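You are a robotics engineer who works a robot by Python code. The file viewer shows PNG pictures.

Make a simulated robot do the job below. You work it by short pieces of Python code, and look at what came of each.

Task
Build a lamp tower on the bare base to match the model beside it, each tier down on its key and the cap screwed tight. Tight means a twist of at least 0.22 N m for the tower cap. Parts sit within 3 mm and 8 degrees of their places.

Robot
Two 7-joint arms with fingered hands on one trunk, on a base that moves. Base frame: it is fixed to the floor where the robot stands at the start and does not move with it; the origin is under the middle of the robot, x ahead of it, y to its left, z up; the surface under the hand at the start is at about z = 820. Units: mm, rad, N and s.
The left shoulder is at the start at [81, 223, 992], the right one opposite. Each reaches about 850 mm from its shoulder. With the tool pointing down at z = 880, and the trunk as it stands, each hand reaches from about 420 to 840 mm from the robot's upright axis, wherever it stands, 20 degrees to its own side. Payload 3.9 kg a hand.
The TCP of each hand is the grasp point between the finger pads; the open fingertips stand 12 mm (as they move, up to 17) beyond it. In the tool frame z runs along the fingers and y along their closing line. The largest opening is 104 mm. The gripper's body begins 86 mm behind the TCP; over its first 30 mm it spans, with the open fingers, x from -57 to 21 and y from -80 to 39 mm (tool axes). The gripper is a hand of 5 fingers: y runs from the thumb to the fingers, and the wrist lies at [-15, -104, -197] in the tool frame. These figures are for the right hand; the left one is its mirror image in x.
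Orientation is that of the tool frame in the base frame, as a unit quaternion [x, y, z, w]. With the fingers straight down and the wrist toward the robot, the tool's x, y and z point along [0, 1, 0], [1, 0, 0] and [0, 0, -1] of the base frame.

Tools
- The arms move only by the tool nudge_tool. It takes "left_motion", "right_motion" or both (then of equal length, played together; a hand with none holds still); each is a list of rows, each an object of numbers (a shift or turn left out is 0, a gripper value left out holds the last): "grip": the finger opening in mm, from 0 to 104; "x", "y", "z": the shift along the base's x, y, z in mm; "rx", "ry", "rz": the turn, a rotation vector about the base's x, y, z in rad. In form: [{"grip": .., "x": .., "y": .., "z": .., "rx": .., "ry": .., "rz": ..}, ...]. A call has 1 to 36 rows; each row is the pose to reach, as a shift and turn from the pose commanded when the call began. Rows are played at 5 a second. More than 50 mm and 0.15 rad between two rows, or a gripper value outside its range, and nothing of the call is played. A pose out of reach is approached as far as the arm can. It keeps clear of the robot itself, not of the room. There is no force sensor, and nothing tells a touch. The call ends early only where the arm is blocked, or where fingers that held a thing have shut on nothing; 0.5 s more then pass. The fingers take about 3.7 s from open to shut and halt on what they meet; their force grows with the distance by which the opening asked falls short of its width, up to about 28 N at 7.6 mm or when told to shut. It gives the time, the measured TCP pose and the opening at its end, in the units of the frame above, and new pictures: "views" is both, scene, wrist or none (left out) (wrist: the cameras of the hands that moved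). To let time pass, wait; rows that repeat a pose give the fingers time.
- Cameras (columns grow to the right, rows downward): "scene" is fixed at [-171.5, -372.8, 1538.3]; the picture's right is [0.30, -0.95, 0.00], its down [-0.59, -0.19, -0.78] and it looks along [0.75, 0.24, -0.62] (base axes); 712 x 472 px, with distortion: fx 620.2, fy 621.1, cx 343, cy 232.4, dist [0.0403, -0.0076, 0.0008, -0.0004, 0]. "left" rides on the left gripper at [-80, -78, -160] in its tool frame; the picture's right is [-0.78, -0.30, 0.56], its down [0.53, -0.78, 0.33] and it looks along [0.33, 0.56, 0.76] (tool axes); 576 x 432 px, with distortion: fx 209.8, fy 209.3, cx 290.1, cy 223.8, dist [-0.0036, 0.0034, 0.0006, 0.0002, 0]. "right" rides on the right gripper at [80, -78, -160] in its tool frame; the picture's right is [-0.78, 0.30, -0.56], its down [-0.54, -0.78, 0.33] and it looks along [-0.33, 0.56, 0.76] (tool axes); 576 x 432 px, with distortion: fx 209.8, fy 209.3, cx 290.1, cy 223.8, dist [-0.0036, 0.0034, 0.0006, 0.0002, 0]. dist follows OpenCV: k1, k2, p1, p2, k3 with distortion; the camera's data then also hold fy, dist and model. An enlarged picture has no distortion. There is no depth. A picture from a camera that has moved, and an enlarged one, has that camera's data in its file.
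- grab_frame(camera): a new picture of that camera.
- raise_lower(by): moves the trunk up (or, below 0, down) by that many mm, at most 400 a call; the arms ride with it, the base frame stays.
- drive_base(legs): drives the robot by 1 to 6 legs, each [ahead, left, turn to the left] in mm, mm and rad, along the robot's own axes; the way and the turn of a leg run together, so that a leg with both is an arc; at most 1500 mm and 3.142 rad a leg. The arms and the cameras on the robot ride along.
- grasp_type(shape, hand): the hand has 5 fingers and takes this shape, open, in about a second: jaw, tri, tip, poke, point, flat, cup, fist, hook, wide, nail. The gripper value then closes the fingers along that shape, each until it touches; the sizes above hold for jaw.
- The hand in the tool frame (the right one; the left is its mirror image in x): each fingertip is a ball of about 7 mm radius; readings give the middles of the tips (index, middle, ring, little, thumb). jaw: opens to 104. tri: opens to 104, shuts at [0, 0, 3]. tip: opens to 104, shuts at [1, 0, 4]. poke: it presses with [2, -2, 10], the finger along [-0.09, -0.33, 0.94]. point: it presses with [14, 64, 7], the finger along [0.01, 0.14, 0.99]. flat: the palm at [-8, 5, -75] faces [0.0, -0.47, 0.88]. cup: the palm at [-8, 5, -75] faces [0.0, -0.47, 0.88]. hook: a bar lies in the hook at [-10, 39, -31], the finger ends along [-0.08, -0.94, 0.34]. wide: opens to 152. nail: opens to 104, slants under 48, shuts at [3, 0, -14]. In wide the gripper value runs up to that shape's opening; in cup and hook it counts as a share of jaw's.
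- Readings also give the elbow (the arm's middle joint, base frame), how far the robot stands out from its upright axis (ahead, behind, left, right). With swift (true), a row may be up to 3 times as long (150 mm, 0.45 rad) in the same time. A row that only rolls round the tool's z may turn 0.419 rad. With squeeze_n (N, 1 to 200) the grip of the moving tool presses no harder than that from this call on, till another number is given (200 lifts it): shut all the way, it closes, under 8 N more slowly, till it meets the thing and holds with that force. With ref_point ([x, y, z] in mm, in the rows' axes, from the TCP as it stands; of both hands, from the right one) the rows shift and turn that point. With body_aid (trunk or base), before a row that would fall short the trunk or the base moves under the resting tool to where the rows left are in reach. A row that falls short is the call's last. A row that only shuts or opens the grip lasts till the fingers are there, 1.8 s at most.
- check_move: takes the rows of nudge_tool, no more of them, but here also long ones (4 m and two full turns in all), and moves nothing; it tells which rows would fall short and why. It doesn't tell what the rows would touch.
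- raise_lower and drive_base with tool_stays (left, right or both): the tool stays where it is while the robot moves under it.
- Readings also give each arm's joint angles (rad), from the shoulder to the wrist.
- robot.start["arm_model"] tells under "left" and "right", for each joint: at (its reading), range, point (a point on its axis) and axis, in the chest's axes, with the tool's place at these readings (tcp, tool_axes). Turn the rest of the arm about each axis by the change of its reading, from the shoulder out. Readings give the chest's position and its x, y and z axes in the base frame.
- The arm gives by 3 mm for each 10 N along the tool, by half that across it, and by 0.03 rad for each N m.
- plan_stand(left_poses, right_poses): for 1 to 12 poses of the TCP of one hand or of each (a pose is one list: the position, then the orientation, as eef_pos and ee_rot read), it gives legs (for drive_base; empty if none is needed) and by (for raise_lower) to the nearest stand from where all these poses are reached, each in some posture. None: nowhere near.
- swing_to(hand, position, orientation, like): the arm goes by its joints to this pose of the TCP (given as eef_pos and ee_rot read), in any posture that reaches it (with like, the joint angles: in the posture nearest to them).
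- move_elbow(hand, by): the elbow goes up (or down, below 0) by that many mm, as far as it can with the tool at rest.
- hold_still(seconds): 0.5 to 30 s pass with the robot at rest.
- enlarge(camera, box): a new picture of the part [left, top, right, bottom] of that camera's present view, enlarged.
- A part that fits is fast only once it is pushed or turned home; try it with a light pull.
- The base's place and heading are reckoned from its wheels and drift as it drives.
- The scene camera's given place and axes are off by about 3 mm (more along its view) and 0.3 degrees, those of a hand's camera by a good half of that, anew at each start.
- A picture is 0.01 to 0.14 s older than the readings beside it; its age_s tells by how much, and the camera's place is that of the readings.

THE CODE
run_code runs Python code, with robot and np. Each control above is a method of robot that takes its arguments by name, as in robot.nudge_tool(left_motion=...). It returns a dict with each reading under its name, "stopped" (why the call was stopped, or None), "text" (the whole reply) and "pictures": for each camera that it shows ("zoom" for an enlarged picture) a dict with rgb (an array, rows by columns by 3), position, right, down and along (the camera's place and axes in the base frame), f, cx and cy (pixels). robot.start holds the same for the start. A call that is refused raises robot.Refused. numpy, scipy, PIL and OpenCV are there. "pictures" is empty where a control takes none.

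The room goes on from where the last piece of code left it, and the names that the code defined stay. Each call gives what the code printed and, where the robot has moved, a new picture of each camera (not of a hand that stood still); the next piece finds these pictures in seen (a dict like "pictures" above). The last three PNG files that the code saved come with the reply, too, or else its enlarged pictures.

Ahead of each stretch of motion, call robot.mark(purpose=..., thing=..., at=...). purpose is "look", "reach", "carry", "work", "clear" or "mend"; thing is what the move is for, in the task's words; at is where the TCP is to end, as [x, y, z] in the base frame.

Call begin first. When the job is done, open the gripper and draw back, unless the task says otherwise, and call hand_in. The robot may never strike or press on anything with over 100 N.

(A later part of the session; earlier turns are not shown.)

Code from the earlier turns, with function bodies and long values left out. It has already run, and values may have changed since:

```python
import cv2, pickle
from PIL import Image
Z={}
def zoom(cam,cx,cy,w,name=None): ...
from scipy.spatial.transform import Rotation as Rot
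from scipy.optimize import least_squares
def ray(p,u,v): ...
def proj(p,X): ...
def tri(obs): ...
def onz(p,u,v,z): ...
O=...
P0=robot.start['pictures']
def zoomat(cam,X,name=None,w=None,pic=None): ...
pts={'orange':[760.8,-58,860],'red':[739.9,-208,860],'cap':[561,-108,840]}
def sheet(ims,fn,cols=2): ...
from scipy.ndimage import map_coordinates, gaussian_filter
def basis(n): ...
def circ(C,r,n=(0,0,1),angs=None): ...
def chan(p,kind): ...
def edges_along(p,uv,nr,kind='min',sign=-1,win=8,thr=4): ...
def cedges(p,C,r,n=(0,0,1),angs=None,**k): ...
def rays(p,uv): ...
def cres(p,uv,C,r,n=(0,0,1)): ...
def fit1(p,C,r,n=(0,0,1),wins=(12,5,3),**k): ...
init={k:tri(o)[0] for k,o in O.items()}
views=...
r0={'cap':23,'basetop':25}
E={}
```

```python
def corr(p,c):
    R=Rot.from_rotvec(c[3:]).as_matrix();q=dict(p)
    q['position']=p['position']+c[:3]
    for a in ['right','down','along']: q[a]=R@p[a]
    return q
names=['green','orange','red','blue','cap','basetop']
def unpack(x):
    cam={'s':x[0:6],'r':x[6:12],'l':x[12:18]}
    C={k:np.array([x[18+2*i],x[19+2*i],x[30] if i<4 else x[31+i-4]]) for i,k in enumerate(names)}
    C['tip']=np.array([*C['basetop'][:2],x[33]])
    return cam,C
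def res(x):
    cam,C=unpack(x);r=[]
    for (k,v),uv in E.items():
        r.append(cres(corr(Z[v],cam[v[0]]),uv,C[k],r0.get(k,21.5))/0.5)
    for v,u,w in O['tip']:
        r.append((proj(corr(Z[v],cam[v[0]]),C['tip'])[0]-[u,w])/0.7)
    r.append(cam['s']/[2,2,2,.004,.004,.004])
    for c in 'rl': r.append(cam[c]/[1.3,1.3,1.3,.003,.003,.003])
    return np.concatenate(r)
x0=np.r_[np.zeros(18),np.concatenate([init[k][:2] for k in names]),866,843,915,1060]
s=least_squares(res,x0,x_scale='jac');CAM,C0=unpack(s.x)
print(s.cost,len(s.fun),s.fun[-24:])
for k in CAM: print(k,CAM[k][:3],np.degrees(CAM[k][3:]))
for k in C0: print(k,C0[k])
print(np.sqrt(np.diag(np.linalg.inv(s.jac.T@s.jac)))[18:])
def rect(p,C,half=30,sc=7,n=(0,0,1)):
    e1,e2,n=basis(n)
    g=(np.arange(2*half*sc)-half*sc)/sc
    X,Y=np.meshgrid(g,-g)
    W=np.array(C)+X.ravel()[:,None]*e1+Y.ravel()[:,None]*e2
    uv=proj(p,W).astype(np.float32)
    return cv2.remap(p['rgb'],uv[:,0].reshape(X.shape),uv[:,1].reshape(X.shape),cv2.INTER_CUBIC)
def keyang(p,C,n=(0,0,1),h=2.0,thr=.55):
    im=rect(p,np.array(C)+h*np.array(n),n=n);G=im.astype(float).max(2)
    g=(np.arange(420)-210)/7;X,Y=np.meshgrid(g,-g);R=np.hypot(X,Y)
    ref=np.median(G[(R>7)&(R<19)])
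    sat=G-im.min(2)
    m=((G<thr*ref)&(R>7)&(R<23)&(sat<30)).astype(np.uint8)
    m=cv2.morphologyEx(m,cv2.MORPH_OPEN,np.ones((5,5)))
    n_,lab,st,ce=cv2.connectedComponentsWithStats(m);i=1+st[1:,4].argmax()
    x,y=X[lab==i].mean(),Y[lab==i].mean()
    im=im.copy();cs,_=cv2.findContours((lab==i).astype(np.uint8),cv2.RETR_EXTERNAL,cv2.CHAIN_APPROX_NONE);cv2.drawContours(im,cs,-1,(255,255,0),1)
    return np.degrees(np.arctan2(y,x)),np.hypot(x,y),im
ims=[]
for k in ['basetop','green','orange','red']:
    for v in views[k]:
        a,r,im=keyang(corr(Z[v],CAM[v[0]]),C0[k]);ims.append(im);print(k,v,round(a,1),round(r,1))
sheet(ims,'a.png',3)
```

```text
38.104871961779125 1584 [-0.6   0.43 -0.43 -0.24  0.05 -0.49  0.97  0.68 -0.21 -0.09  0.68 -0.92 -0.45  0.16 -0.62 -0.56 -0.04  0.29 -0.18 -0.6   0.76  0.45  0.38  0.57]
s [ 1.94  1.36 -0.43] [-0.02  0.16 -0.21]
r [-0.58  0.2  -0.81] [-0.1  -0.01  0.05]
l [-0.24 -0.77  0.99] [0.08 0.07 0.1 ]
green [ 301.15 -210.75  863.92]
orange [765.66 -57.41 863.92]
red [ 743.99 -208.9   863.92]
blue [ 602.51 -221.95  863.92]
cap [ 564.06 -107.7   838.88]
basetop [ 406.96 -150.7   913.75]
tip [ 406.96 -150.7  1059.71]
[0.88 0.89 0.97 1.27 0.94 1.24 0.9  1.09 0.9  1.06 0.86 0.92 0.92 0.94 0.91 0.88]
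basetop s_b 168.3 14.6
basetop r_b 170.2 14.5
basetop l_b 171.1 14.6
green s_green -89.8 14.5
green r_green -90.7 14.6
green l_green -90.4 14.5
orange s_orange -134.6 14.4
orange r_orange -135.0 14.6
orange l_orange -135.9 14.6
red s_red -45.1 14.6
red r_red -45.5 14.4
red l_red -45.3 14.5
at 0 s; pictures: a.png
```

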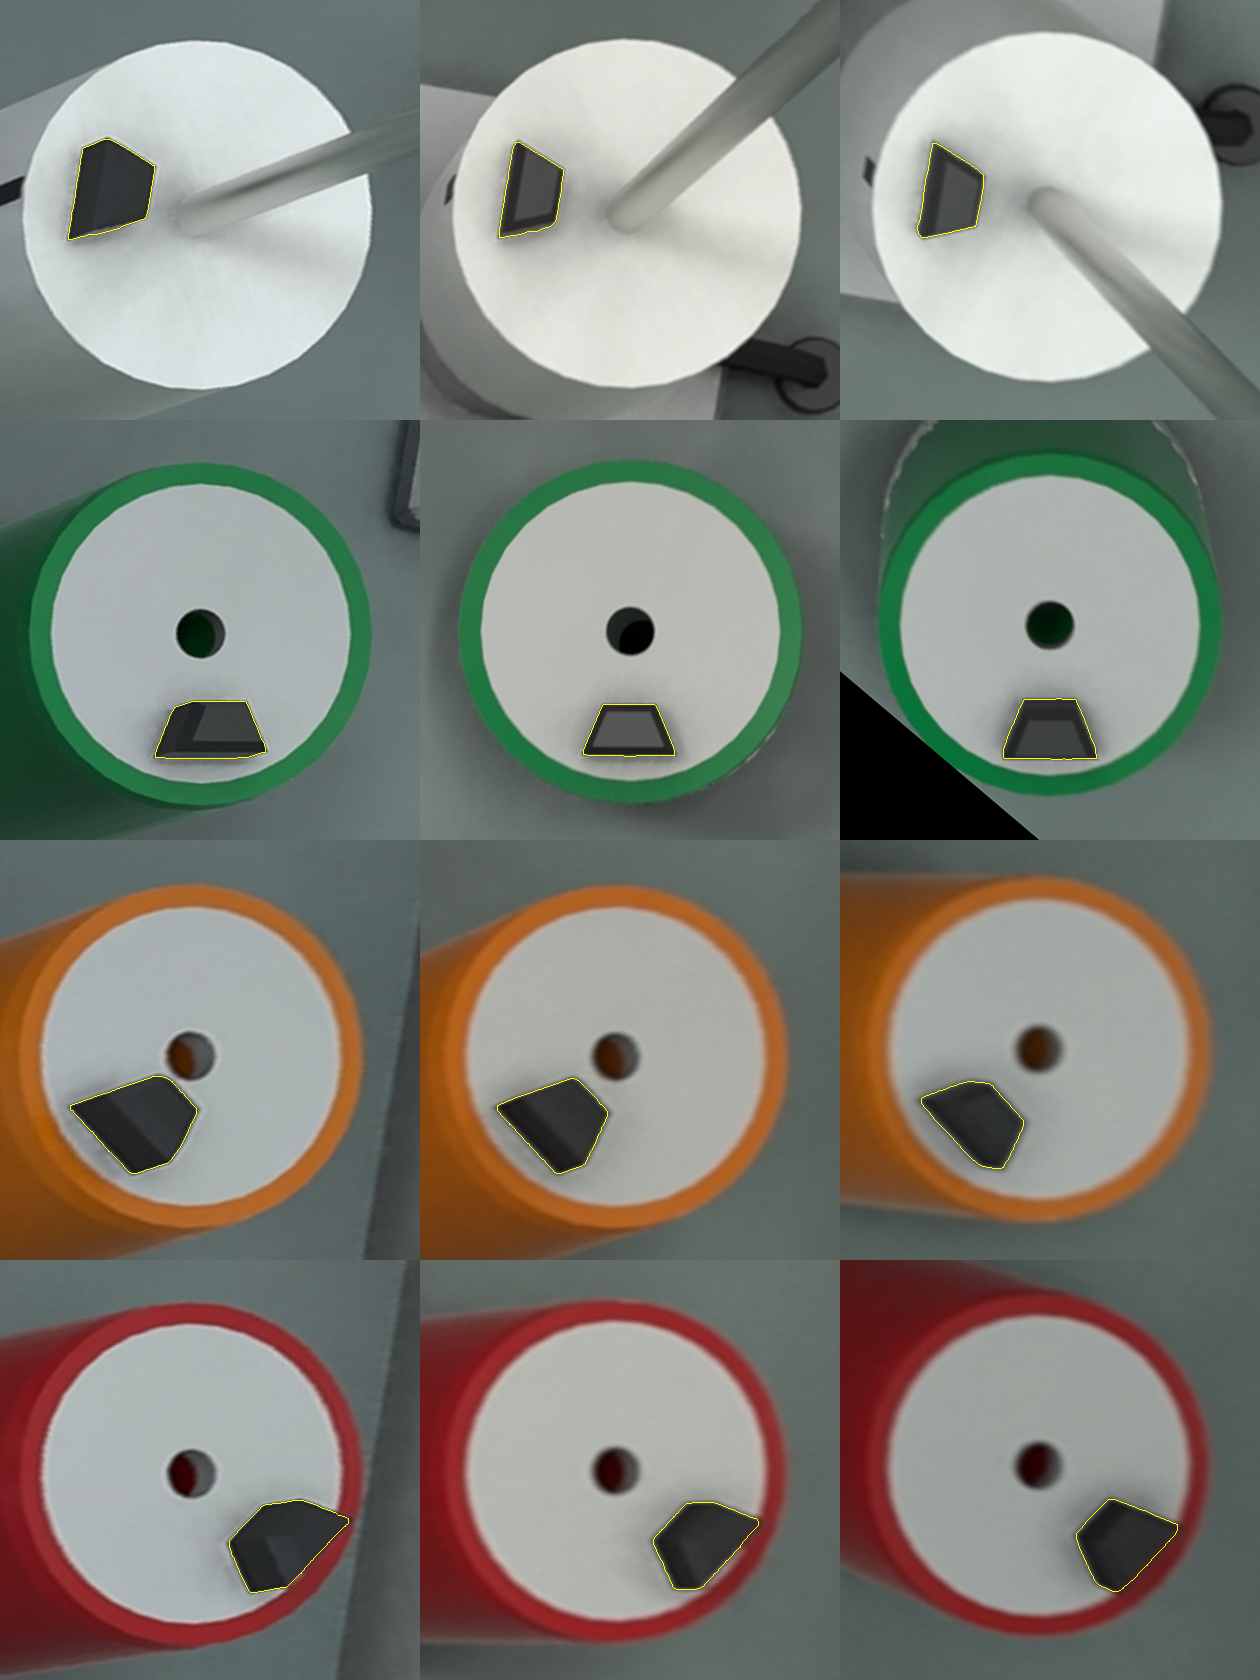

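```python
KEY={'base':170.5,'green':-90.3,'orange':-135.2,'red':-45.3}
R0=np.array([[0,1,0],[1,0,0],[0,0,-1.]]).T
def Rz(d): return Rot.from_euler('z',d,degrees=True).as_matrix()
def ori(psi,th=0,ph=0):
    return Rz(psi)@R0@Rot.from_euler('y',th,degrees=True).as_matrix()@Rot.from_euler('x',ph,degrees=True).as_matrix()
print('up in tool',ori(0,30).T@[0,0,1])
def quat(R): return Rot.from_matrix(R).as_quat()
AM=robot.start['arm_model']
ST=dict(robot.start)
def chest(st): return np.array(st['chest position'],float),np.array(st['chest axes'],float).T
def rod(a,t):
    K=np.array([[0,-a[2],a[1]],[a[2],0,-a[0]],[-a[1],a[0],0]]);return np.eye(3)+np.sin(t)*K+(1-np.cos(t))*K@K
AMn={h:{k:np.array(v,float) for k,v in AM[h].items()} for h in AM}
def fk(h,q,ch):
    m=AMn[h];R=ch[1].copy();t=ch[0].copy();pts=[]
    for i in range(7):
        pts.append(R@m['point'][i]+t)
        Ri=rod(m['axis'][i]/np.linalg.norm(m['axis'][i]),q[i]-m['at'][i])
        t=t+R@(m['point'][i]-Ri@m['point'][i]);R=R@Ri
    return R@m['tcp']+t,R@m['tool_axes'].T,np.array(pts)
print(fk('right',ST['right_joint angles'],chest(ST)))
def ik(h,p,R,ch,q0,wmid=.02):
    m=AMn[h];lo,hi=m['range'].T;mid=(lo+hi)/2;hw=(hi-lo)/2
    def f(q):
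        P,Q,_=fk(h,q,ch)
        return np.r_[(P-p)/10,Rot.from_matrix(Q@R.T).as_rotvec()*30,wmid*10*((q-mid)/hw)**5]
    s=least_squares(f,np.clip(q0,lo+1e-3,hi-1e-3),bounds=(lo,hi),max_nfev=60)
    return s.x,np.linalg.norm(s.fun[:6])*10,np.minimum(s.x-lo,hi-s.x).min()
def row(h,p,R,st=None):
    st=st or ST
    d=np.array(p)-st[h+'_eef_pos'];r=Rot.from_matrix(R@Rot.from_quat(st[h+'_ee_rot']).as_matrix().T).as_rotvec()
    return dict(zip(['x','y','z','rx','ry','rz'],map(float,np.r_[d,r])))
r=robot.check_move(right_motion=[row('right',[301,-211,950],ori(100,30)),row('right',[301,-211,847],ori(100,30))])
print(r)
import time;t0=time.time()
for nm,p,th in [('green',[301,-211,847],30),('rodtop',[407,-151,1100],30),('rodlow',[407,-151,940],30),('rodtop',[407,-151,1100],0),('orange',[766,-57,847],25),('red',[744,-209,847],0)]:
    print(nm,th)
    q=np.array(ST['right_joint angles'])
    for psi in range(-90,181,30):
        q1,e,mg=ik('right',np.array(p,float),ori(psi,th),chest(ST),q)
        print('  ',psi,q1,round(e,1),round(mg,2),fk('right',q1,chest(ST))[2][3].round())
print(time.time()-t0)
```

```text
up in tool [ 0.5   0.   -0.87]
(array([ 397.37, -308.53, 1130.35]), array([[ 0.,  1., -0.],
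       [ 1., -0., -0.],
       [-0., -0., -1.]]), array([[  81.82, -153.89,  992.42],
       [  81.82, -223.39,  992.33],
       [ 117.87, -310.55, 1019.81],
       [ 209.51, -505.71, 1100.57],
       [ 242.5 , -457.27, 1180.06],
       [ 293.12, -323.29, 1327.68],
       [ 326.12, -323.28, 1283.75]]))
{'stopped': None, 'text': 'every row is in reach\nright fingertips at the last pose, as now bent (base frame): [[283.0, -155.0, 849.0], [297.0, -151.0, 840.0], [314.0, -148.0, 835.0], [336.0, -146.0, 844.0], [309.0, -269.0, 847.0]]', 'every row is in reach': '', 'right fingertips at the last pose, as now bent (base frame)': [[283.0, -155.0, 849.0], [297.0, -151.0, 840.0], [314.0, -148.0, 835.0], [336.0, -146.0, 844.0], [309.0, -269.0, 847.0]], 'pictures': {}}
green 30
   -90 [ 2.97  0.66 -2.31  2.51  1.84 -1.54  3.  ] 119.8 0.0 [ 205. -412. 1231.]
   -60 [ 2.21  0.67 -1.6   2.51  1.54 -2.01  3.  ] 119.6 0.0 [ 332. -410. 1095.]
   -30 [ 2.25  1.59 -1.66  2.51  1.46 -1.28  1.59] 122.8 0.0 [  95. -551.  996.]
   0 [ 2.08  1.85 -1.67  2.51  1.73 -0.94  0.78] 65.2 0.0 [  13. -544.  972.]
   30 [ 1.86  1.79 -1.52  2.51  2.   -0.89  0.26] 3.0 0.0 [  31. -548.  992.]
   60 [ 0.53  1.36 -0.09  2.29  2.15 -1.31 -0.11] 0.0 0.22 [ 120. -543.  929.]
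   90 [ 1.46  1.23 -1.09  2.12  2.31 -1.51 -0.49] 0.0 0.39 [ 202. -527.  957.]
   120 [ 1.91  1.01 -1.62  2.02  2.43 -1.65 -0.88] 0.0 0.36 [ 272. -491. 1009.]
   150 [ 2.15  0.76 -1.91  2.02  2.46 -1.74 -1.25] 0.0 0.27 [ 321. -436. 1066.]
   180 [ 2.31  0.53 -2.06  2.11  2.41 -1.76 -1.61] 0.0 0.25 [ 343. -375. 1121.]
rodtop 30
   -90 [ 2.97  0.42 -1.85  1.95  1.99 -2.01  2.96] 3.3 0.0 [ 214. -338. 1270.]
   -60 [ 2.83  0.68 -1.59  2.13  1.78 -1.91  2.54] 0.0 0.1 [ 224. -414. 1219.]
   -30 [ 2.6   0.92 -1.32  2.19  1.7  -1.72  2.  ] 0.0 0.29 [ 231. -473. 1145.]
   0 [ 2.34  1.05 -1.13  2.09  1.83 -1.5   1.38] 0.0 0.42 [ 232. -499. 1088.]
   30 [ 2.16  1.02 -1.03  1.88  2.1  -1.45  0.76] 0.0 0.55 [ 254. -494. 1063.]
   60 [ 2.08  0.86 -1.03  1.62  2.34 -1.62  0.24] 0.0 0.39 [ 297. -461. 1060.]
   90 [ 2.16  0.68 -1.21  1.36  2.57 -1.85 -0.23] 0.0 0.15 [ 330. -415. 1088.]
   120 [ 2.42  0.52 -1.7   1.25  2.86 -2.01 -0.81] 15.4 0.0 [ 326. -370. 1155.]
   150 [ 2.63  0.4  -2.02  1.42  2.86 -2.01 -1.39] 69.8 0.0 [ 303. -334. 1208.]
   180 [ 2.97 -0.   -2.57  1.46  2.86 -2.01 -2.38] 64.5 0.0 [ 233. -212. 1284.]
rodlow 30
   -90 [ 2.97  0.28 -2.23  2.15  1.98 -1.54  3.  ] 52.5 0.0 [ 225. -299. 1278.]
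   -60 [ 2.62  0.66 -1.8   2.51  1.52 -1.74  2.96] 0.1 0.0 [ 275. -408. 1183.]
   -30 [ 2.37  1.02 -1.56  2.51  1.36 -1.52  2.21] 17.3 0.0 [ 242. -493. 1091.]
   0 [ 1.96  1.27 -1.21  2.46  1.49 -1.2   1.45] 0.0 0.06 [ 194. -531. 1015.]
   30 [ 1.61  1.21 -0.9   2.21  1.87 -1.18  0.68] 0.0 0.31 [ 213. -524.  977.]
   60 [ 1.6   1.01 -0.92  1.93  2.14 -1.42  0.11] 0.0 0.59 [ 267. -493.  963.]
   90 [ 1.82  0.84 -1.22  1.68  2.38 -1.63 -0.38] 0.0 0.37 [ 315. -454.  999.]
   120 [ 2.07  0.64 -1.6   1.5   2.58 -1.83 -0.87] 0.0 0.17 [ 349. -402. 1060.]
   150 [ 2.3   0.41 -1.96  1.45  2.67 -1.97 -1.41] 0.0 0.04 [ 358. -337. 1128.]
   180 [ 2.5   0.21 -2.17  1.54  2.61 -1.99 -1.94] 0.0 0.01 [ 341. -276. 1186.]
rodtop 0
   -90 [ 2.97  0.28 -2.12  1.63  2.26 -2.01  2.47] 26.4 0.0 [ 224. -296. 1279.]
   -60 [ 2.94  0.44 -1.88  1.77  2.03 -2.01  2.11] 0.0 0.0 [ 222. -344. 1263.]
   -30 [ 2.82  0.62 -1.65  1.91  1.86 -1.9   1.71] 0.0 0.1 [ 235. -397. 1226.]
   0 [ 2.66  0.78 -1.43  1.98  1.8  -1.76  1.23] 0.0 0.25 [ 246. -439. 1178.]
   30 [ 2.48  0.88 -1.27  1.94  1.9  -1.62  0.7 ] 0.0 0.39 [ 255. -463. 1135.]
   60 [ 2.35  0.89 -1.19  1.82  2.1  -1.56  0.13] 0.0 0.45 [ 269. -466. 1111.]
   90 [ 2.28  0.82 -1.18  1.65  2.33 -1.65 -0.4 ] 0.0 0.36 [ 292. -450. 1104.]
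   120 [ 2.31  0.7  -1.29  1.47  2.55 -1.83 -0.9 ] 0.0 0.18 [ 312. -420. 1120.]
   150 [ 2.52  0.56 -1.69  1.32  2.8  -2.01 -1.5 ] 0.1 0.0 [ 304. -382. 1175.]
   180 [ 2.78  0.43 -2.11  1.43  2.86 -2.01 -2.2 ] 40.8 0.0 [ 267. -345. 1235.]
orange 25
   -90 [ 1.86 -0.37 -1.45  0.13  0.71 -1.57  2.19] 12.9 0.04 [ 380.  -87. 1006.]
   -60 [ 1.88  0.06 -1.59  0.88  0.88 -1.44  2.06] 0.0 0.46 [ 409. -223. 1011.]
   -30 [ 1.78  0.26 -1.39  1.07  0.88 -1.18  1.55] 0.0 0.66 [ 403. -290.  983.]
   0 [ 1.74  0.29 -1.27  0.9   1.28 -0.98  0.74] 0.0 0.7 [ 400. -300.  973.]
   30 [ 1.85  0.01 -1.27  0.13  1.91 -1.17 -0.37] 9.9 0.1 [ 409. -209. 1006.]
   60 [ 1.84  0.02 -1.21  0.13  1.96 -1.4  -0.8 ] 68.8 0.09 [ 410. -212. 1006.]
   90 [ 1.86 -0.01 -1.28  0.13  2.01 -1.64 -1.18] 124.9 0.09 [ 409. -202. 1010.]
   120 [ 1.89 -0.07 -1.53  0.13  2.09 -1.86 -1.61] 166.8 0.09 [ 406. -179. 1016.]
   150 [ 1.94 -0.18 -2.01  0.13  2.26 -2.01 -2.15] 183.3 0.0 [ 400. -147. 1020.]
   180 [ 1.96 -0.3  -2.57  0.15  2.42 -2.01 -2.74] 168.5 0.0 [ 391. -117. 1019.]
red 0
   -90 [ 1.91 -0.12 -1.59  0.13  0.97 -1.74  1.73] 23.1 0.09 [ 404. -165. 1019.]
   -60 [ 1.96  0.16 -1.72  0.68  1.11 -1.58  1.55] 0.0 0.42 [ 406. -257. 1033.]
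   -30 [ 1.93  0.39 -1.61  1.02  1.06 -1.37  1.2 ] 0.0 0.64 [ 390. -331. 1026.]
   0 [ 1.83  0.51 -1.4   1.09  1.14 -1.19  0.61] 0.0 0.82 [ 377. -367.  998.]
   30 [ 1.78  0.5  -1.25  0.91  1.45 -1.14 -0.16] 0.0 0.86 [ 378. -365.  985.]
   60 [ 1.85  0.23 -1.07  0.24  1.64 -1.4  -1.08] 0.2 0.2 [ 404. -282. 1011.]
   90 [ 1.88  0.19 -1.11  0.13  1.75 -1.62 -1.58] 43.3 0.09 [ 406. -267. 1018.]
   120 [ 1.91  0.16 -1.52  0.13  2.08 -1.81 -2.01] 82.6 0.09 [ 407. -256. 1021.]
   150 [ 1.93  0.1  -1.72  0.13  2.08 -1.98 -2.49] 108.6 0.02 [ 408. -236. 1023.]
   180 [ 1.98  0.03 -2.29  0.2   2.36 -2.01 -3.  ] 115.2 0.0 [ 408. -219. 1031.]
2.9188477993011475
at 0 s; pictures: scene
```

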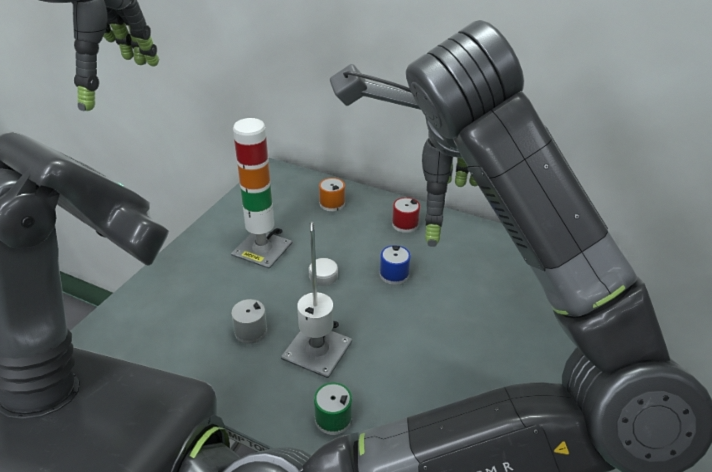

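```python
def pose(p,psi,th=0): return list(map(float,np.r_[p,quat(ori(psi,th))]))
def chk(lst):
    r=robot.check_move(right_motion=[row('right',p,ori(psi,th)) for p,psi,th in lst]);print(r['text'][:600]);print()
chk([([330,-260,1000],80,22),([301,-211,847],118,22),([301,-211,1000],118,22),([340,-200,1100],70,22),([407,-151,1100],19,22),([407,-151,941],19,22)])
chk([([600,-200,1000],20,0),([766,-57,920],25,0),([766,-57,849],25,0),([600,-200,1100],0,0),([407,-151,1100],-29,0),([407,-151,989],-29,0)])
chk([([600,-200,1000],20,15),([766,-57,920],25,15),([766,-57,849],25,15),([600,-200,1100],0,15),([407,-151,1100],-29,15),([407,-151,989],-29,15)])
for a in [55,65,75]:
    chk([([600,-200,1000],20,0),([744,-209,900],a,0),([744,-209,849],a,0),([600,-200,1100],0,0),([407,-151,1100],-40,0),([407,-151,1034],a-144,0)])
for a in [55,70,85]:
    print(a,robot.plan_stand(right_poses=[pose([744,-209,849],a),pose([744,-209,890],a),pose([407,-151,1095],a-130),pose([407,-151,1034],a-144)])['text'])
zoom('scene',110,60,180,'s_lh');zoom('scene',420,150,300,'s_rh')
```

```text
every row is in reach
right fingertips at the last pose, as now bent (base frame): [[458.0, -125.0, 942.0], [464.0, -140.0, 935.0], [470.0, -156.0, 932.0], [475.0, -176.0, 944.0], [350.0, -169.0, 940.0]]

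every row is in reach
right fingertips at the last pose, as now bent (base frame): [[459.0, -173.0, 988.0], [452.0, -189.0, 987.0], [444.0, -204.0, 991.0], [435.0, -216.0, 1010.0], [354.0, -122.0, 988.0]]

every row is in reach
right fingertips at the last pose, as now bent (base frame): [[460.0, -173.0, 989.0], [453.0, -188.0, 984.0], [444.0, -203.0, 983.0], [433.0, -219.0, 998.0], [354.0, -121.0, 988.0]]

every row is in reach
right fingertips at the last pose, as now bent (base frame): [[413.0, -208.0, 1033.0], [396.0, -210.0, 1032.0], [379.0, -210.0, 1036.0], [364.0, -208.0, 1055.0], [405.0, -92.0, 1033.0]]

right hand would fall short: row 2, 3 (row 2: the arm is stretched; short by 12.0 mm and 0.052 rad; another posture of the arm reaches the last pose; with body_aid the robot looks for a place from which the rows are in reach)
right fingertips at the last pose, as now bent (base frame): [[423.0, -206.0, 1033.0], [406.0, -211.0, 1032.0], [390.0, -214.0, 1036.0], [374.0, -215.0, 1055.0], [394.0, -93.0, 1033.0]]

right hand would fall short: row 2, 3 (row 2: the arm is stretched; short by 25.0 mm and 0.14 rad; another posture of the arm reaches the last pose; with body_aid the robot looks for a place from which the rows are in reach)
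right fingertips at the last pose, as now bent (base frame): [[432.0, -203.0, 1033.0], [417.0, -210.0, 1032.0], [401.0, -216.0, 1036.0], [386.0, -219.0, 1055.0], [385.0, -95.0, 1033.0]]

55 legs: [[150.0, -75.0, 0.0]]
by: 100.0
70 legs: [[150.0, -75.0, 0.0], [0.0, 0.0, 0.262]]
by: 100.0
85 legs: [[150.0, -75.0, 0.0], [0.0, 0.0, 0.262]]
by: 100.0
at 0 s; pictures: scene, 035_zoom.png, 036_zoom.png
```

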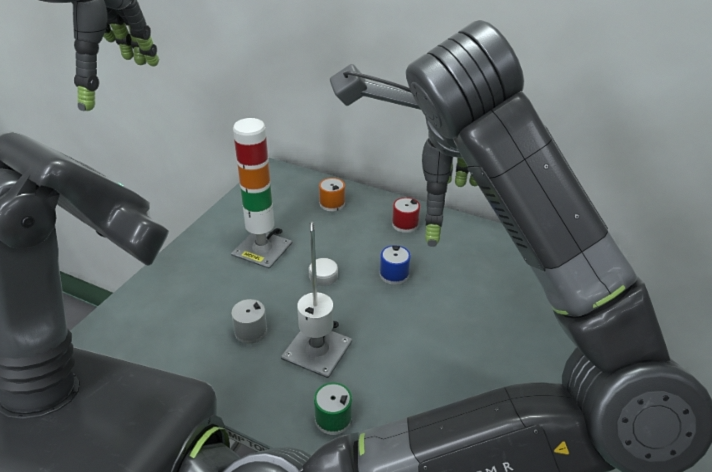

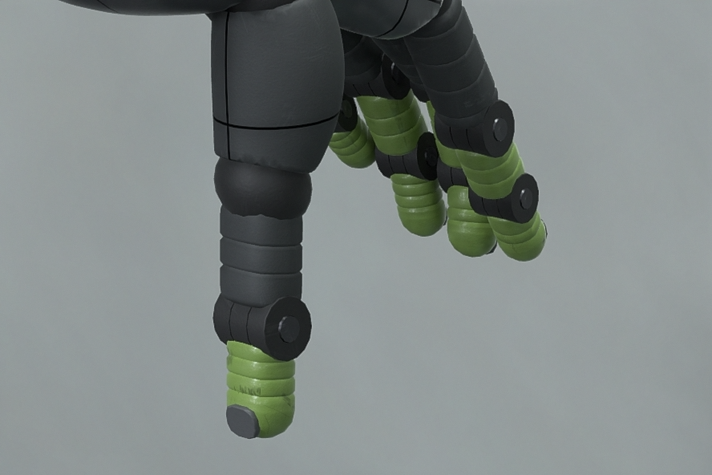

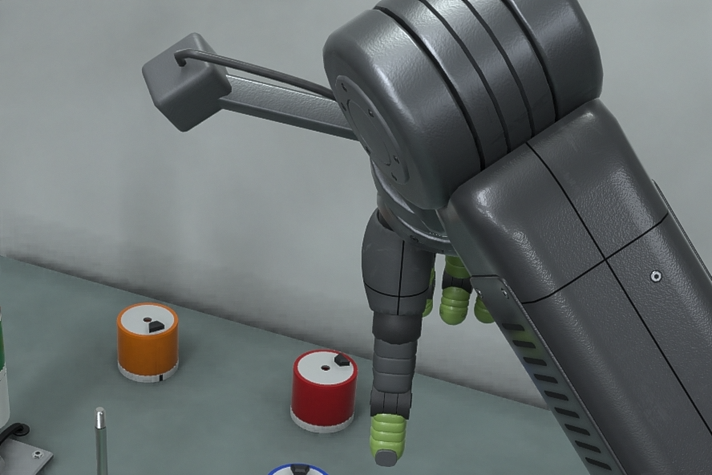

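```python
from scipy.interpolate import PchipInterpolator
def eul(R,near=0):
    s=least_squares(lambda x:Rot.from_matrix(ori(*x)@R.T).as_rotvec(),[near,0,0],xtol=1e-12,ftol=1e-12,gtol=1e-12);return s.x
CMD=np.r_[ST['right_eef_pos'],0,0,0,104.]
def plan(wps,vmax=38,wmax=.13,nmin=3,start=None):
    W=[CMD.copy() if start is None else np.array(start,float)]
    for w in wps:
        w=list(w)+[None]*(7-len(w));W.append(np.array([W[-1][i] if w[i] is None else w[i] for i in range(7)],float))
    W=np.array(W)
    def cost(a,b): return max(np.linalg.norm(a[:3]-b[:3])/vmax,Rot.from_matrix(ori(*a[3:6])@ori(*b[3:6]).T).magnitude()/wmax,1e-6)
    u=np.r_[0,np.cumsum([cost(a,b) for a,b in zip(W[:-1],W[1:])])]
    f=PchipInterpolator(u,W);uu=np.linspace(0,u[-1],300);D=f(uu)
    s=np.r_[0,np.cumsum([cost(a,b) for a,b in zip(D[:-1],D[1:])])]
    n=nmin
    while True:
        k=np.arange(n)+1;v=np.minimum(1,np.minimum(k/2.5,(n+1-k)/3.2))
        if v.sum()>=s[-1]: break
        n+=1
    return f(np.interp(np.cumsum(v)/v.sum()*s[-1],s,uu))
def torows(path):
    rows=[];Rc=ori(*CMD[3:6]);g=CMD[6]
    for i,w in enumerate(path):
        r=dict(zip(['x','y','z','rx','ry','rz'],map(float,np.r_[w[:3]-CMD[:3],Rot.from_matrix(ori(*w[3:6])@Rc.T).as_rotvec()])))
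        if abs(w[6]-g)>=3 or (i==len(path)-1 and abs(w[6]-g)>1e-3): g=w[6];r['grip']=float(np.clip(g,0,104))
        rows.append(r)
    return rows
def meas(st=None):
    st=st or ST
    return np.array(st['right_eef_pos'],float),Rot.from_quat(st['right_ee_rot']).as_matrix()
def status(r):
    global LAST
    LAST=r;ST.update({k:v for k,v in r.items() if k!='pictures'})
    p,R=meas()
    print('t',r.get('t'),'stopped',r['stopped'],'| cmd',CMD,'| meas',p,eul(R,CMD[3]),'grip',ST['right_grip_width'])
    print('  tips',ST['right_fingertips'],'q',ST['right_joint angles'],'chest',ST['chest position'])
def play(path,**k):
    global CMD
    r=robot.nudge_tool(right_motion=torows(path),**k);CMD=np.array(path[-1],float);status(r);return r
def go(wps,check=True,dry=False,vmax=38,wmax=.13,nmin=3,**k):
    path=plan(wps,vmax,wmax,nmin);print(len(path),'rows')
    if check or dry:
        t=robot.check_move(right_motion=torows(path))['text']
        if dry: print(t);return path
        if 'every row is in reach' not in t: print(t);raise RuntimeError('not in reach')
    return play(path,**k)
robot.mark(purpose='reach',thing='green tier',at=[301,-211,847])
r=robot.grasp_type(shape='tri',hand='right');status(r);print(r['text'])
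r=go([[345,-275,1050,60,10,0,96],[290,-219,905,118,22,0,82]])
```

```text
t 0.9 stopped None | cmd [ 398.4 -308.8 1128.4    0.     0.     0.   104. ] | meas [ 398.3 -309.3 1128. ] [-0.    0.16  0.16] grip 101.9
  tips [[8.7, 58.0, 3.1], [-9.0, 58.5, 3.4], [-24.1, -8.3, -49.8], [-37.7, -7.8, -56.5], [0.0, -59.6, 2.7]] q [2.471, 1.093, -1.114, 1.862, 1.714, -2.011, 0.803] chest [44.3, -1.6, 1001.7]
t: 0.9
left_eef_pos: [365.9, 55.1, 1245.2]
left_ee_rot: [0.707, 0.707, 0.001, 0.0]
left_grip_width: 103.6
left_shape: jaw
left_fingertips: [[-5.5, 57.2, 2.7], [10.8, 58.4, 4.3], [27.5, 60.3, -0.3], [43.0, 56.9, -19.1], [0.2, -59.2, 2.4]]
left_joint angles: [2.836, 0.34, -1.29, 1.398, 1.874, -2.012, 1.178]
left_elbow: [239.3, 313.3, 1261.7]
right_eef_pos: [398.3, -309.3, 1128.0]
right_ee_rot: [0.707, 0.707, 0.0, -0.002]
right_grip_width: 101.9
right_shape: tri
right_fingertips: [[8.7, 58.0, 3.1], [-9.0, 58.5, 3.4], [-24.1, -8.3, -49.8], [-37.7, -7.8, -56.5], [0.0, -59.6, 2.7]]
right_joint angles: [2.471, 1.093, -1.114, 1.862, 1.714, -2.011, 0.803]
right_elbow: [209.9, -503.6, 1104.4]
trunk travel left (down, up): [-124.0, 267.0]
robot x, y, heading: [-2.1, 2.5, 0.004]
stands out: [474.0, 440.0, 387.0, 582.0]
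chest position: [44.3, -1.6, 1001.7]
chest axes: [[0.968, 0.0003, -0.251], [0.0, 1.0, 0.0013], [0.251, -0.0012, 0.968]]
19 rows
t 5.8 stopped None | cmd [ 290. -219.  905.  118.   22.    0.   82.] | meas [ 290.5 -218.6  906.2] [118.18  22.12   0.04] grip 82.6
  tips [[7.8, 47.6, 4.3], [-9.6, 48.1, 4.4], [-25.0, -7.6, -55.5], [-36.5, -8.3, -62.0], [-0.4, -47.9, 3.5]] q [1.834, 1.096, -1.258, 2.094, 2.487, -1.728, -0.74] chest [44.5, -1.5, 1001.8]
at 6 s; pictures: scene, right
```

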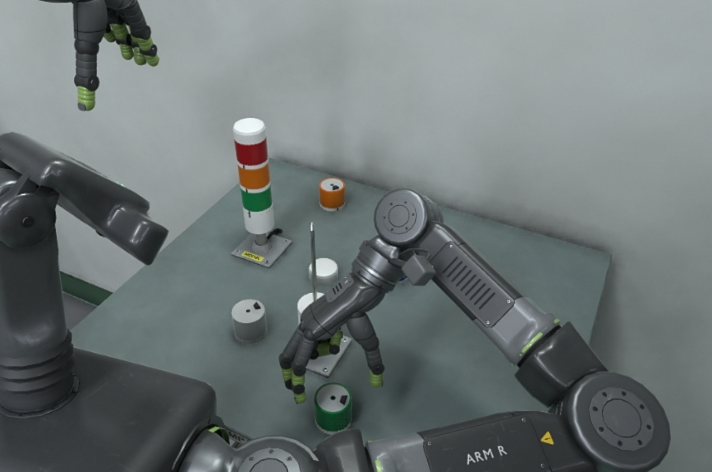

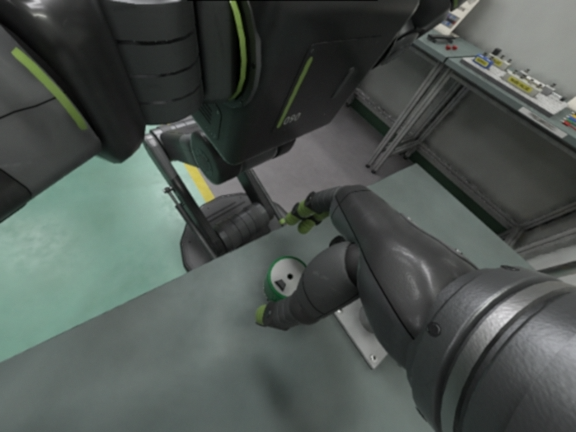

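```python
def hcam(p):
    # right hand camera correction, carried in its own frame
    R0c=np.stack([P0['right'][a] for a in ['right','down','along']],1);R1=np.stack([p[a] for a in ['right','down','along']],1)
    M=R1@R0c.T;c=CAM['r'];return corr(p,np.r_[M@c[:3],M@c[3:]])
def look(cam,X,w=None,name=None):
    pic=P0['scene'] if cam=='scene' else robot.grab_frame(camera=cam)['pictures'][cam]
    p=zoomat(cam,X,None,w,pic)
    if cam=='left' and not LEFT_MOVED:
        p=dict(p)
        for a in ['position','right','down','along']: p[a]=P0['left'][a]
    p=hcam(p) if cam=='right' else corr(p,CAM[cam[0]])
    if name: Z[name]=p
    return p
LEFT_MOVED=False
def draw(p,curves,col=(255,0,255),im=None):
    im=p['rgb'].copy() if im is None else im
    for c in curves:
        for u,v in proj(p,np.array(c,float)):
            if abs(u)<5000 and abs(v)<5000: cv2.circle(im,(int(round(u*8)),int(round(v*8))),7,col,-1,cv2.LINE_AA,3)
    return im
p,R=meas();tips=p+np.array(ST['right_fingertips'])@R.T
a=look('scene',p+[15,0,10],260,'a');b=look('left',p+[40,0,40],230,'b');c=look('right',C0['green'],130,'c')
print(fit1(c,C0['green'],21.5)[:2])
sheet([draw(q,[tips,circ(C0['green'],21.5),C0['tip']]) for q in (a,b,c)],'a.png')
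```

```text
(array([ 298.38, -208.28,  863.92]), np.float64(21.35402728526485))
at 6 s; pictures: a.png
```

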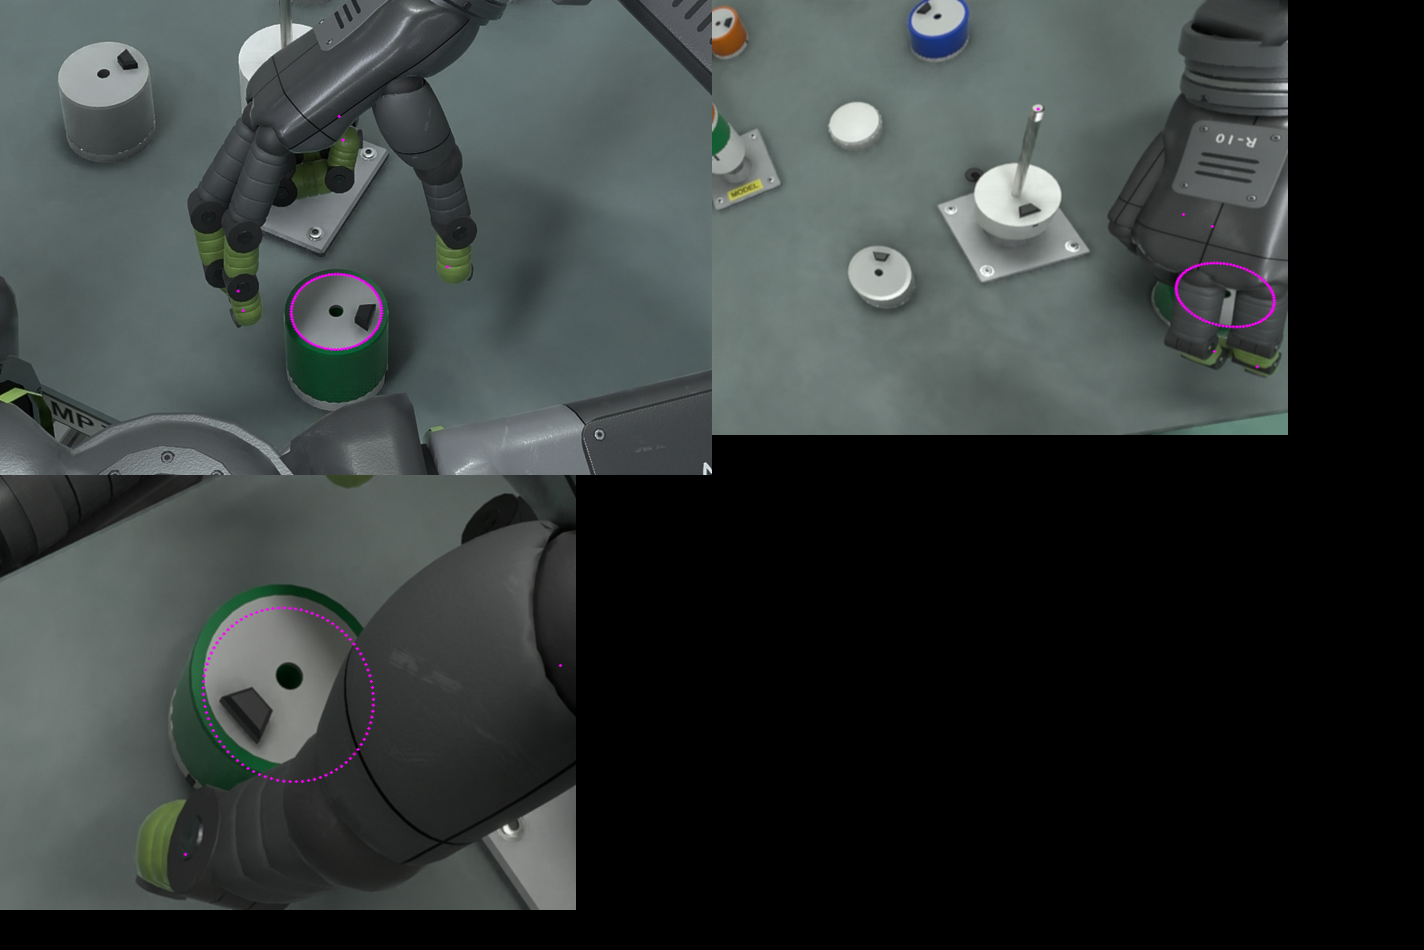

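```python
a=look('scene',p+[0,0,5],130,'a');c2=look('right',tips[0],96,'c2')
sheet([draw(q,[tips]) for q in (a,c2)],'a.png')
print(proj(a,tips),proj(c2,tips),a['f'],c2['f'])
g=robot.grab_frame(camera='right');print(g['text'][:300]);gp=g['pictures']['right']
print(R.T@(gp['position']-p),R.T@gp['along'])
p_,R_=meas(robot.start);print(R_.T@(P0['right']['position']-p_),R_.T@P0['right']['along'])
```

```text
[[149.83 316.75]
 [139.48 277.38]
 [348.8  -24.53]
 [341.58 -71.64]
 [558.31 229.25]] [[290.73 214.35]
 [365.79 264.9 ]
 [642.26 535.87]
 [747.   576.18]
 [134.75 791.27]] 3403.9 1257.9
taken
[  81.46  -77.8  -160.93] [-0.33  0.56  0.76]
[  78.76  -78.26 -160.96] [-0.33  0.56  0.76]
at 6 s; pictures: a.png
```

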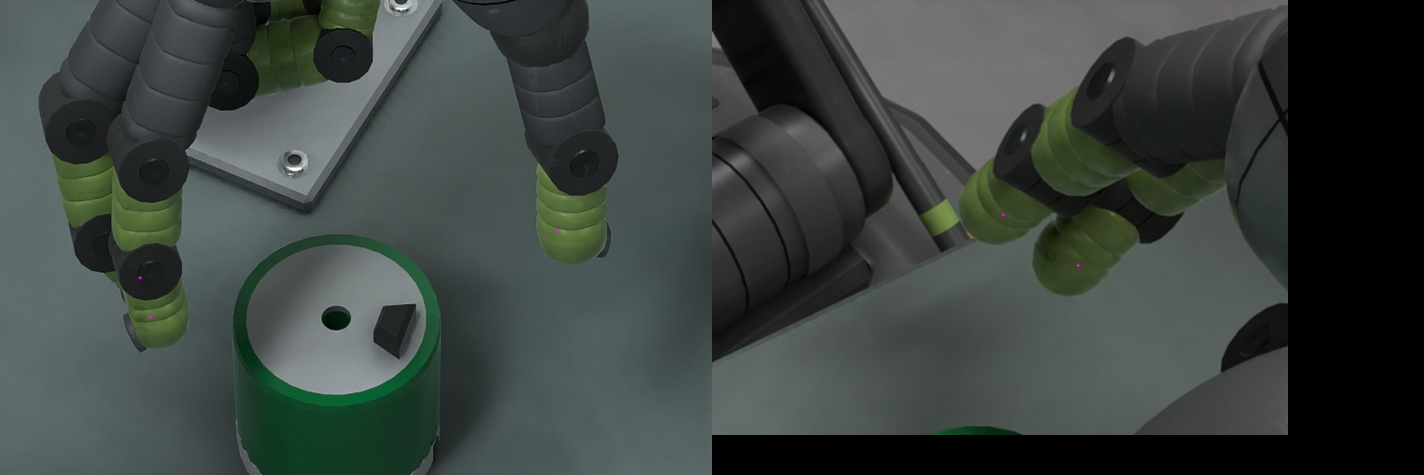

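```python
robot.mark(purpose='reach',thing='green tier',at=[298,-209,848])
path=plan([[297,-209.8,876,118,22,0,74],[297.8,-209.2,848,118,22,0,68]],vmax=20)
path=np.vstack([path,np.r_[path[-1][:6],0]])
r=play(path,squeeze_n=14)
p,R=meas();tips=p+np.array(ST['right_fingertips'])@R.T
a=look('scene',p+[0,0,15],130,'a');c=look('right',C0['green'],130,'c')
print(fit1(a,C0['green'],21.5)[:2],fit1(c,C0['green']+[-2,2,2],21.5)[:2])
sheet([draw(q,[tips,circ(C0['green'],21.5)]) for q in (a,c)],'a.png')
```

```text
t 9.3 stopped None | cmd [ 297.8 -209.2  848.   118.    22.     0.     0. ] | meas [ 296.9 -209.3  849. ] [118.18  22.12   0.04] grip 39.8
  tips [[9.5, 24.2, 4.0], [-6.7, 27.2, 4.2], [-24.2, -7.0, -60.7], [-36.2, -7.5, -66.6], [-0.4, -32.8, 3.3]] q [1.728, 1.086, -1.335, 2.115, 2.347, -1.635, -0.82] chest [44.5, -1.4, 1002.0]
(array([ 302.05, -211.18,  863.92]), np.float64(21.410533763854417)) (array([ 300.06, -211.9 ,  865.92]), np.float64(20.871298183728598))
at 9 s; pictures: scene, right, a.png
```

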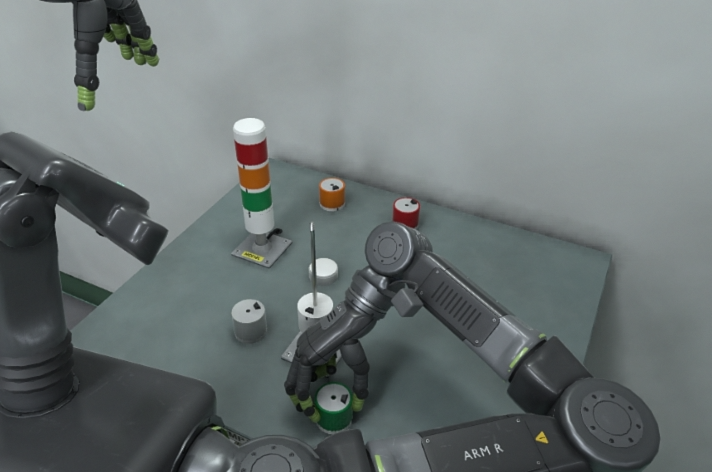

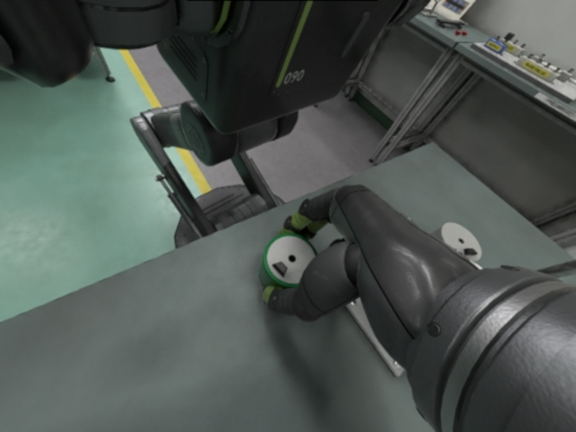

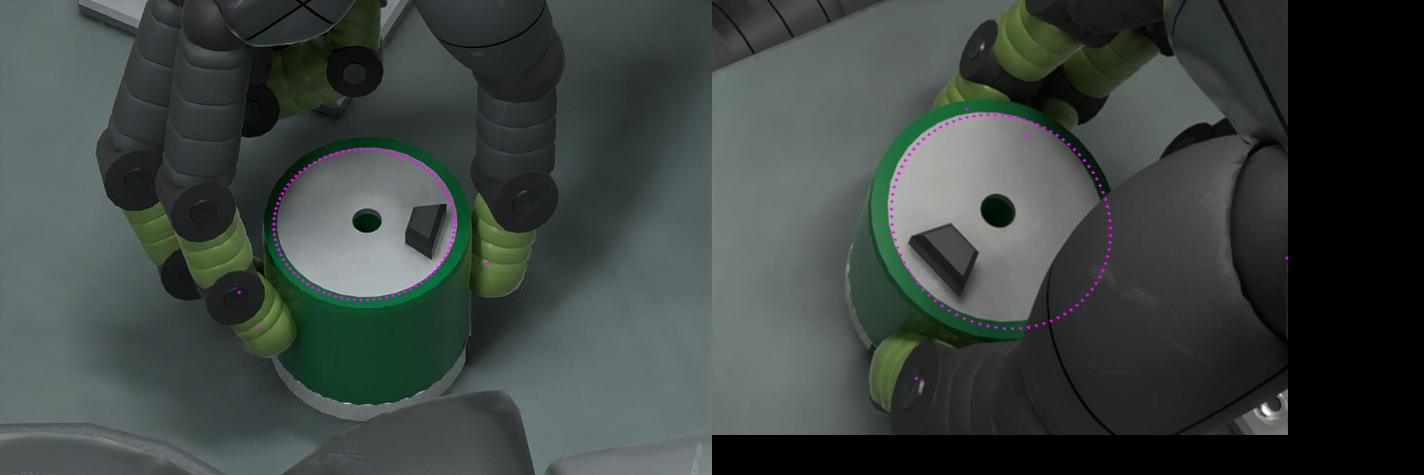

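```python
Z['g_grasp_s']=a;Z['g_grasp_r']=c;G_ST=dict(ST)
print(keyang(a,[302.05,-211.18,863.92])[:2])
robot.mark(purpose='carry',thing='green tier',at=[407,-151,943])
r=go([[295,-214,900,116,22,0],[325,-245,1020,75,22,0],[370,-200,1098,38,22,0],[408,-148,1103,19,22,0]])
p,R=meas();tips=p+np.array(ST['right_fingertips'])@R.T
a=look('scene',[407,-151,1085],130,'a');b=look('left',[407,-151,1085],110,'b');c=look('right',p+[0,0,-10],150,'c')
sheet([draw(q,[tips,C0['tip']]) for q in (a,b,c)],'a.png')
```

```text
(np.float64(-86.82213369390863), np.float64(14.263104951528623))
17 rows
t 13.3 stopped None | cmd [ 408. -148. 1103.   19.   22.    0.    0.] | meas [ 407.8 -149.3 1105. ] [19.09 22.25 -0.02] grip 39.9
  tips [[9.5, 24.2, 4.0], [-6.7, 27.2, 4.2], [-25.0, -4.8, -65.4], [-36.7, -5.3, -70.5], [0.8, -31.9, 3.2]] q [2.424, 1.004, -1.255, 1.941, 1.997, -1.464, 0.941] chest [44.8, -1.4, 1001.2]
at 13 s; pictures: scene, right, a.png
```

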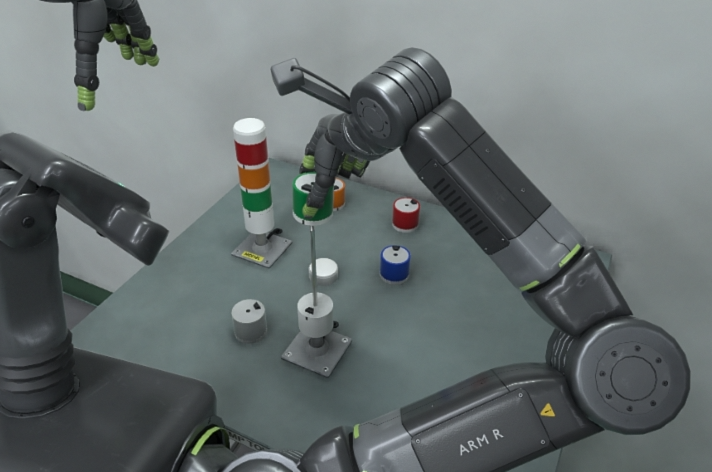

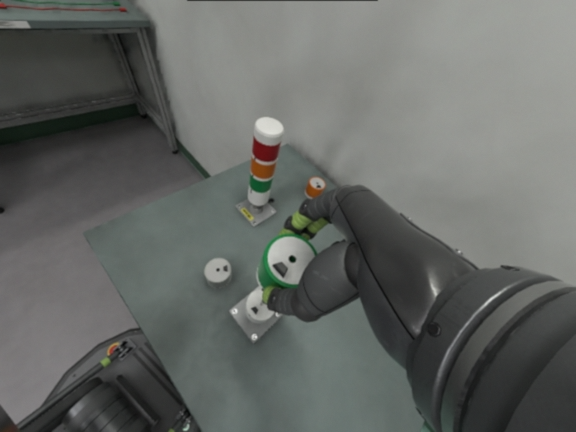

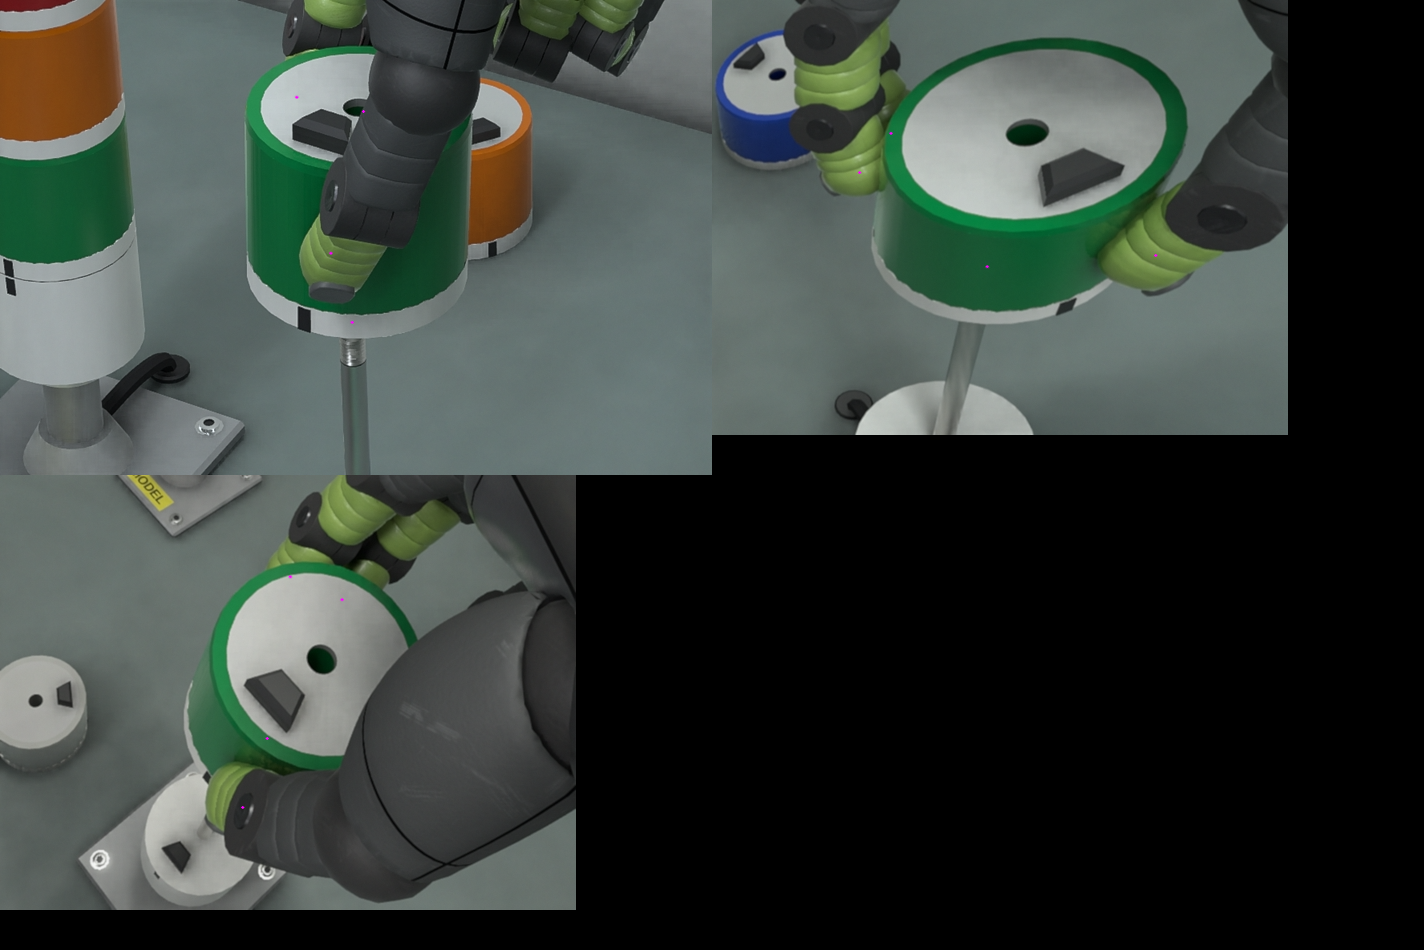

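```python
def frontangs(p,C,half=80,step=3):
    d=p['position']-C;a=np.degrees(np.arctan2(d[1],d[0]));return np.arange(a-half,a+half,step)
for k,v in [('green','s_green'),('green','l_green'),('orange','s_orange'),('red','s_red'),('red','l_red'),('orange','r_orange'),('cap','s_cap'),('cap','r_cap'),('cap','l_cap')]:
    q=corr(Z[v],CAM[v[0]]);h=20 if k=='cap' else 45
    uv=cedges(q,C0[k]-[0,0,h],25,angs=frontangs(q,C0[k]),win=5,thr=2)
    s=least_squares(lambda x:cres(q,uv,C0[k]-[0,0,x[0]],x[1]),[h,25],loss='cauchy',f_scale=.2);print(k,v,s.x,len(uv),np.median(np.abs(s.fun)))
def fit_tier(pics,C,n=(0,0,1),H=45,rt=21.5,rb=25,wins=(14,8,4,3),bottom=True,verbose=True):
    C=np.array(C,float);n=np.array(n,float)
    for w in wins:
        obs=[]
        for q in pics:
            obs.append((q,cedges(q,C,rt,n,win=w,thr=8),0,rt))
            if bottom: obs.append((q,cedges(q,C-H*n,rb,n,angs=frontangs(q,C),win=w,thr=3),H,rb))
        def un(x): m=np.r_[x[3:5],1];return x[:3],m/np.linalg.norm(m)
        def f(x):
            c,m=un(x);return np.concatenate([cres(q,uv,c-h*m,r,m) for q,uv,h,r in obs if len(uv)])
        s=least_squares(f,np.r_[C,n[:2]/n[2]],loss='cauchy',f_scale=.5 if w>6 else .15,x_scale=[1,1,1,.02,.02]);C,n=un(s.x)
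    if verbose: print('top',C,'tilt deg',np.degrees(n[:2]),'bottom',C-H*n,'n',[len(o[1]) for o in obs],'med',np.median(np.abs(s.fun)).round(3))
    return C,n
C,n=fit_tier([a,b],[406,-153,1119])
for q in (a,b): print(keyang(q,C,n)[:2])
sheet([draw(q,[circ(C,21.5,n),circ(C-45*n,25,n),C0['tip']-np.outer(np.arange(0,146,5),[0,0,1])]) for q in (a,b,c)]+[keyang(b,C,n)[2]],'a.png')
```

```text
green s_green [44.56 24.85] 52 0.029618373371802065
green l_green [43.34 25.06] 46 0.08485615188404871
orange s_orange [44.59 24.84] 51 0.05085946583715639
red s_red [44.49 24.87] 54 0.05637275671540998
red l_red [44.6  24.79] 54 0.07751601810658215
orange r_orange [44.45 24.89] 52 0.04223358945889544
cap s_cap [19.95 24.57] 40 0.15939264781862228
cap r_cap [19.38 24.68] 41 0.14340304960019523
cap l_cap [19.09 24.65] 50 0.17993778750529899
top [ 408.62 -153.87 1118.85] tilt deg [ 0.51 -1.64] bottom [ 408.22 -152.58 1073.87] n [44, 47, 90, 46] med 0.075
(np.float64(-90.33029370347323), np.float64(18.54459536025967))
(np.float64(173.99266979744536), np.float64(14.547784242618974))
at 13 s; pictures: a.png
```

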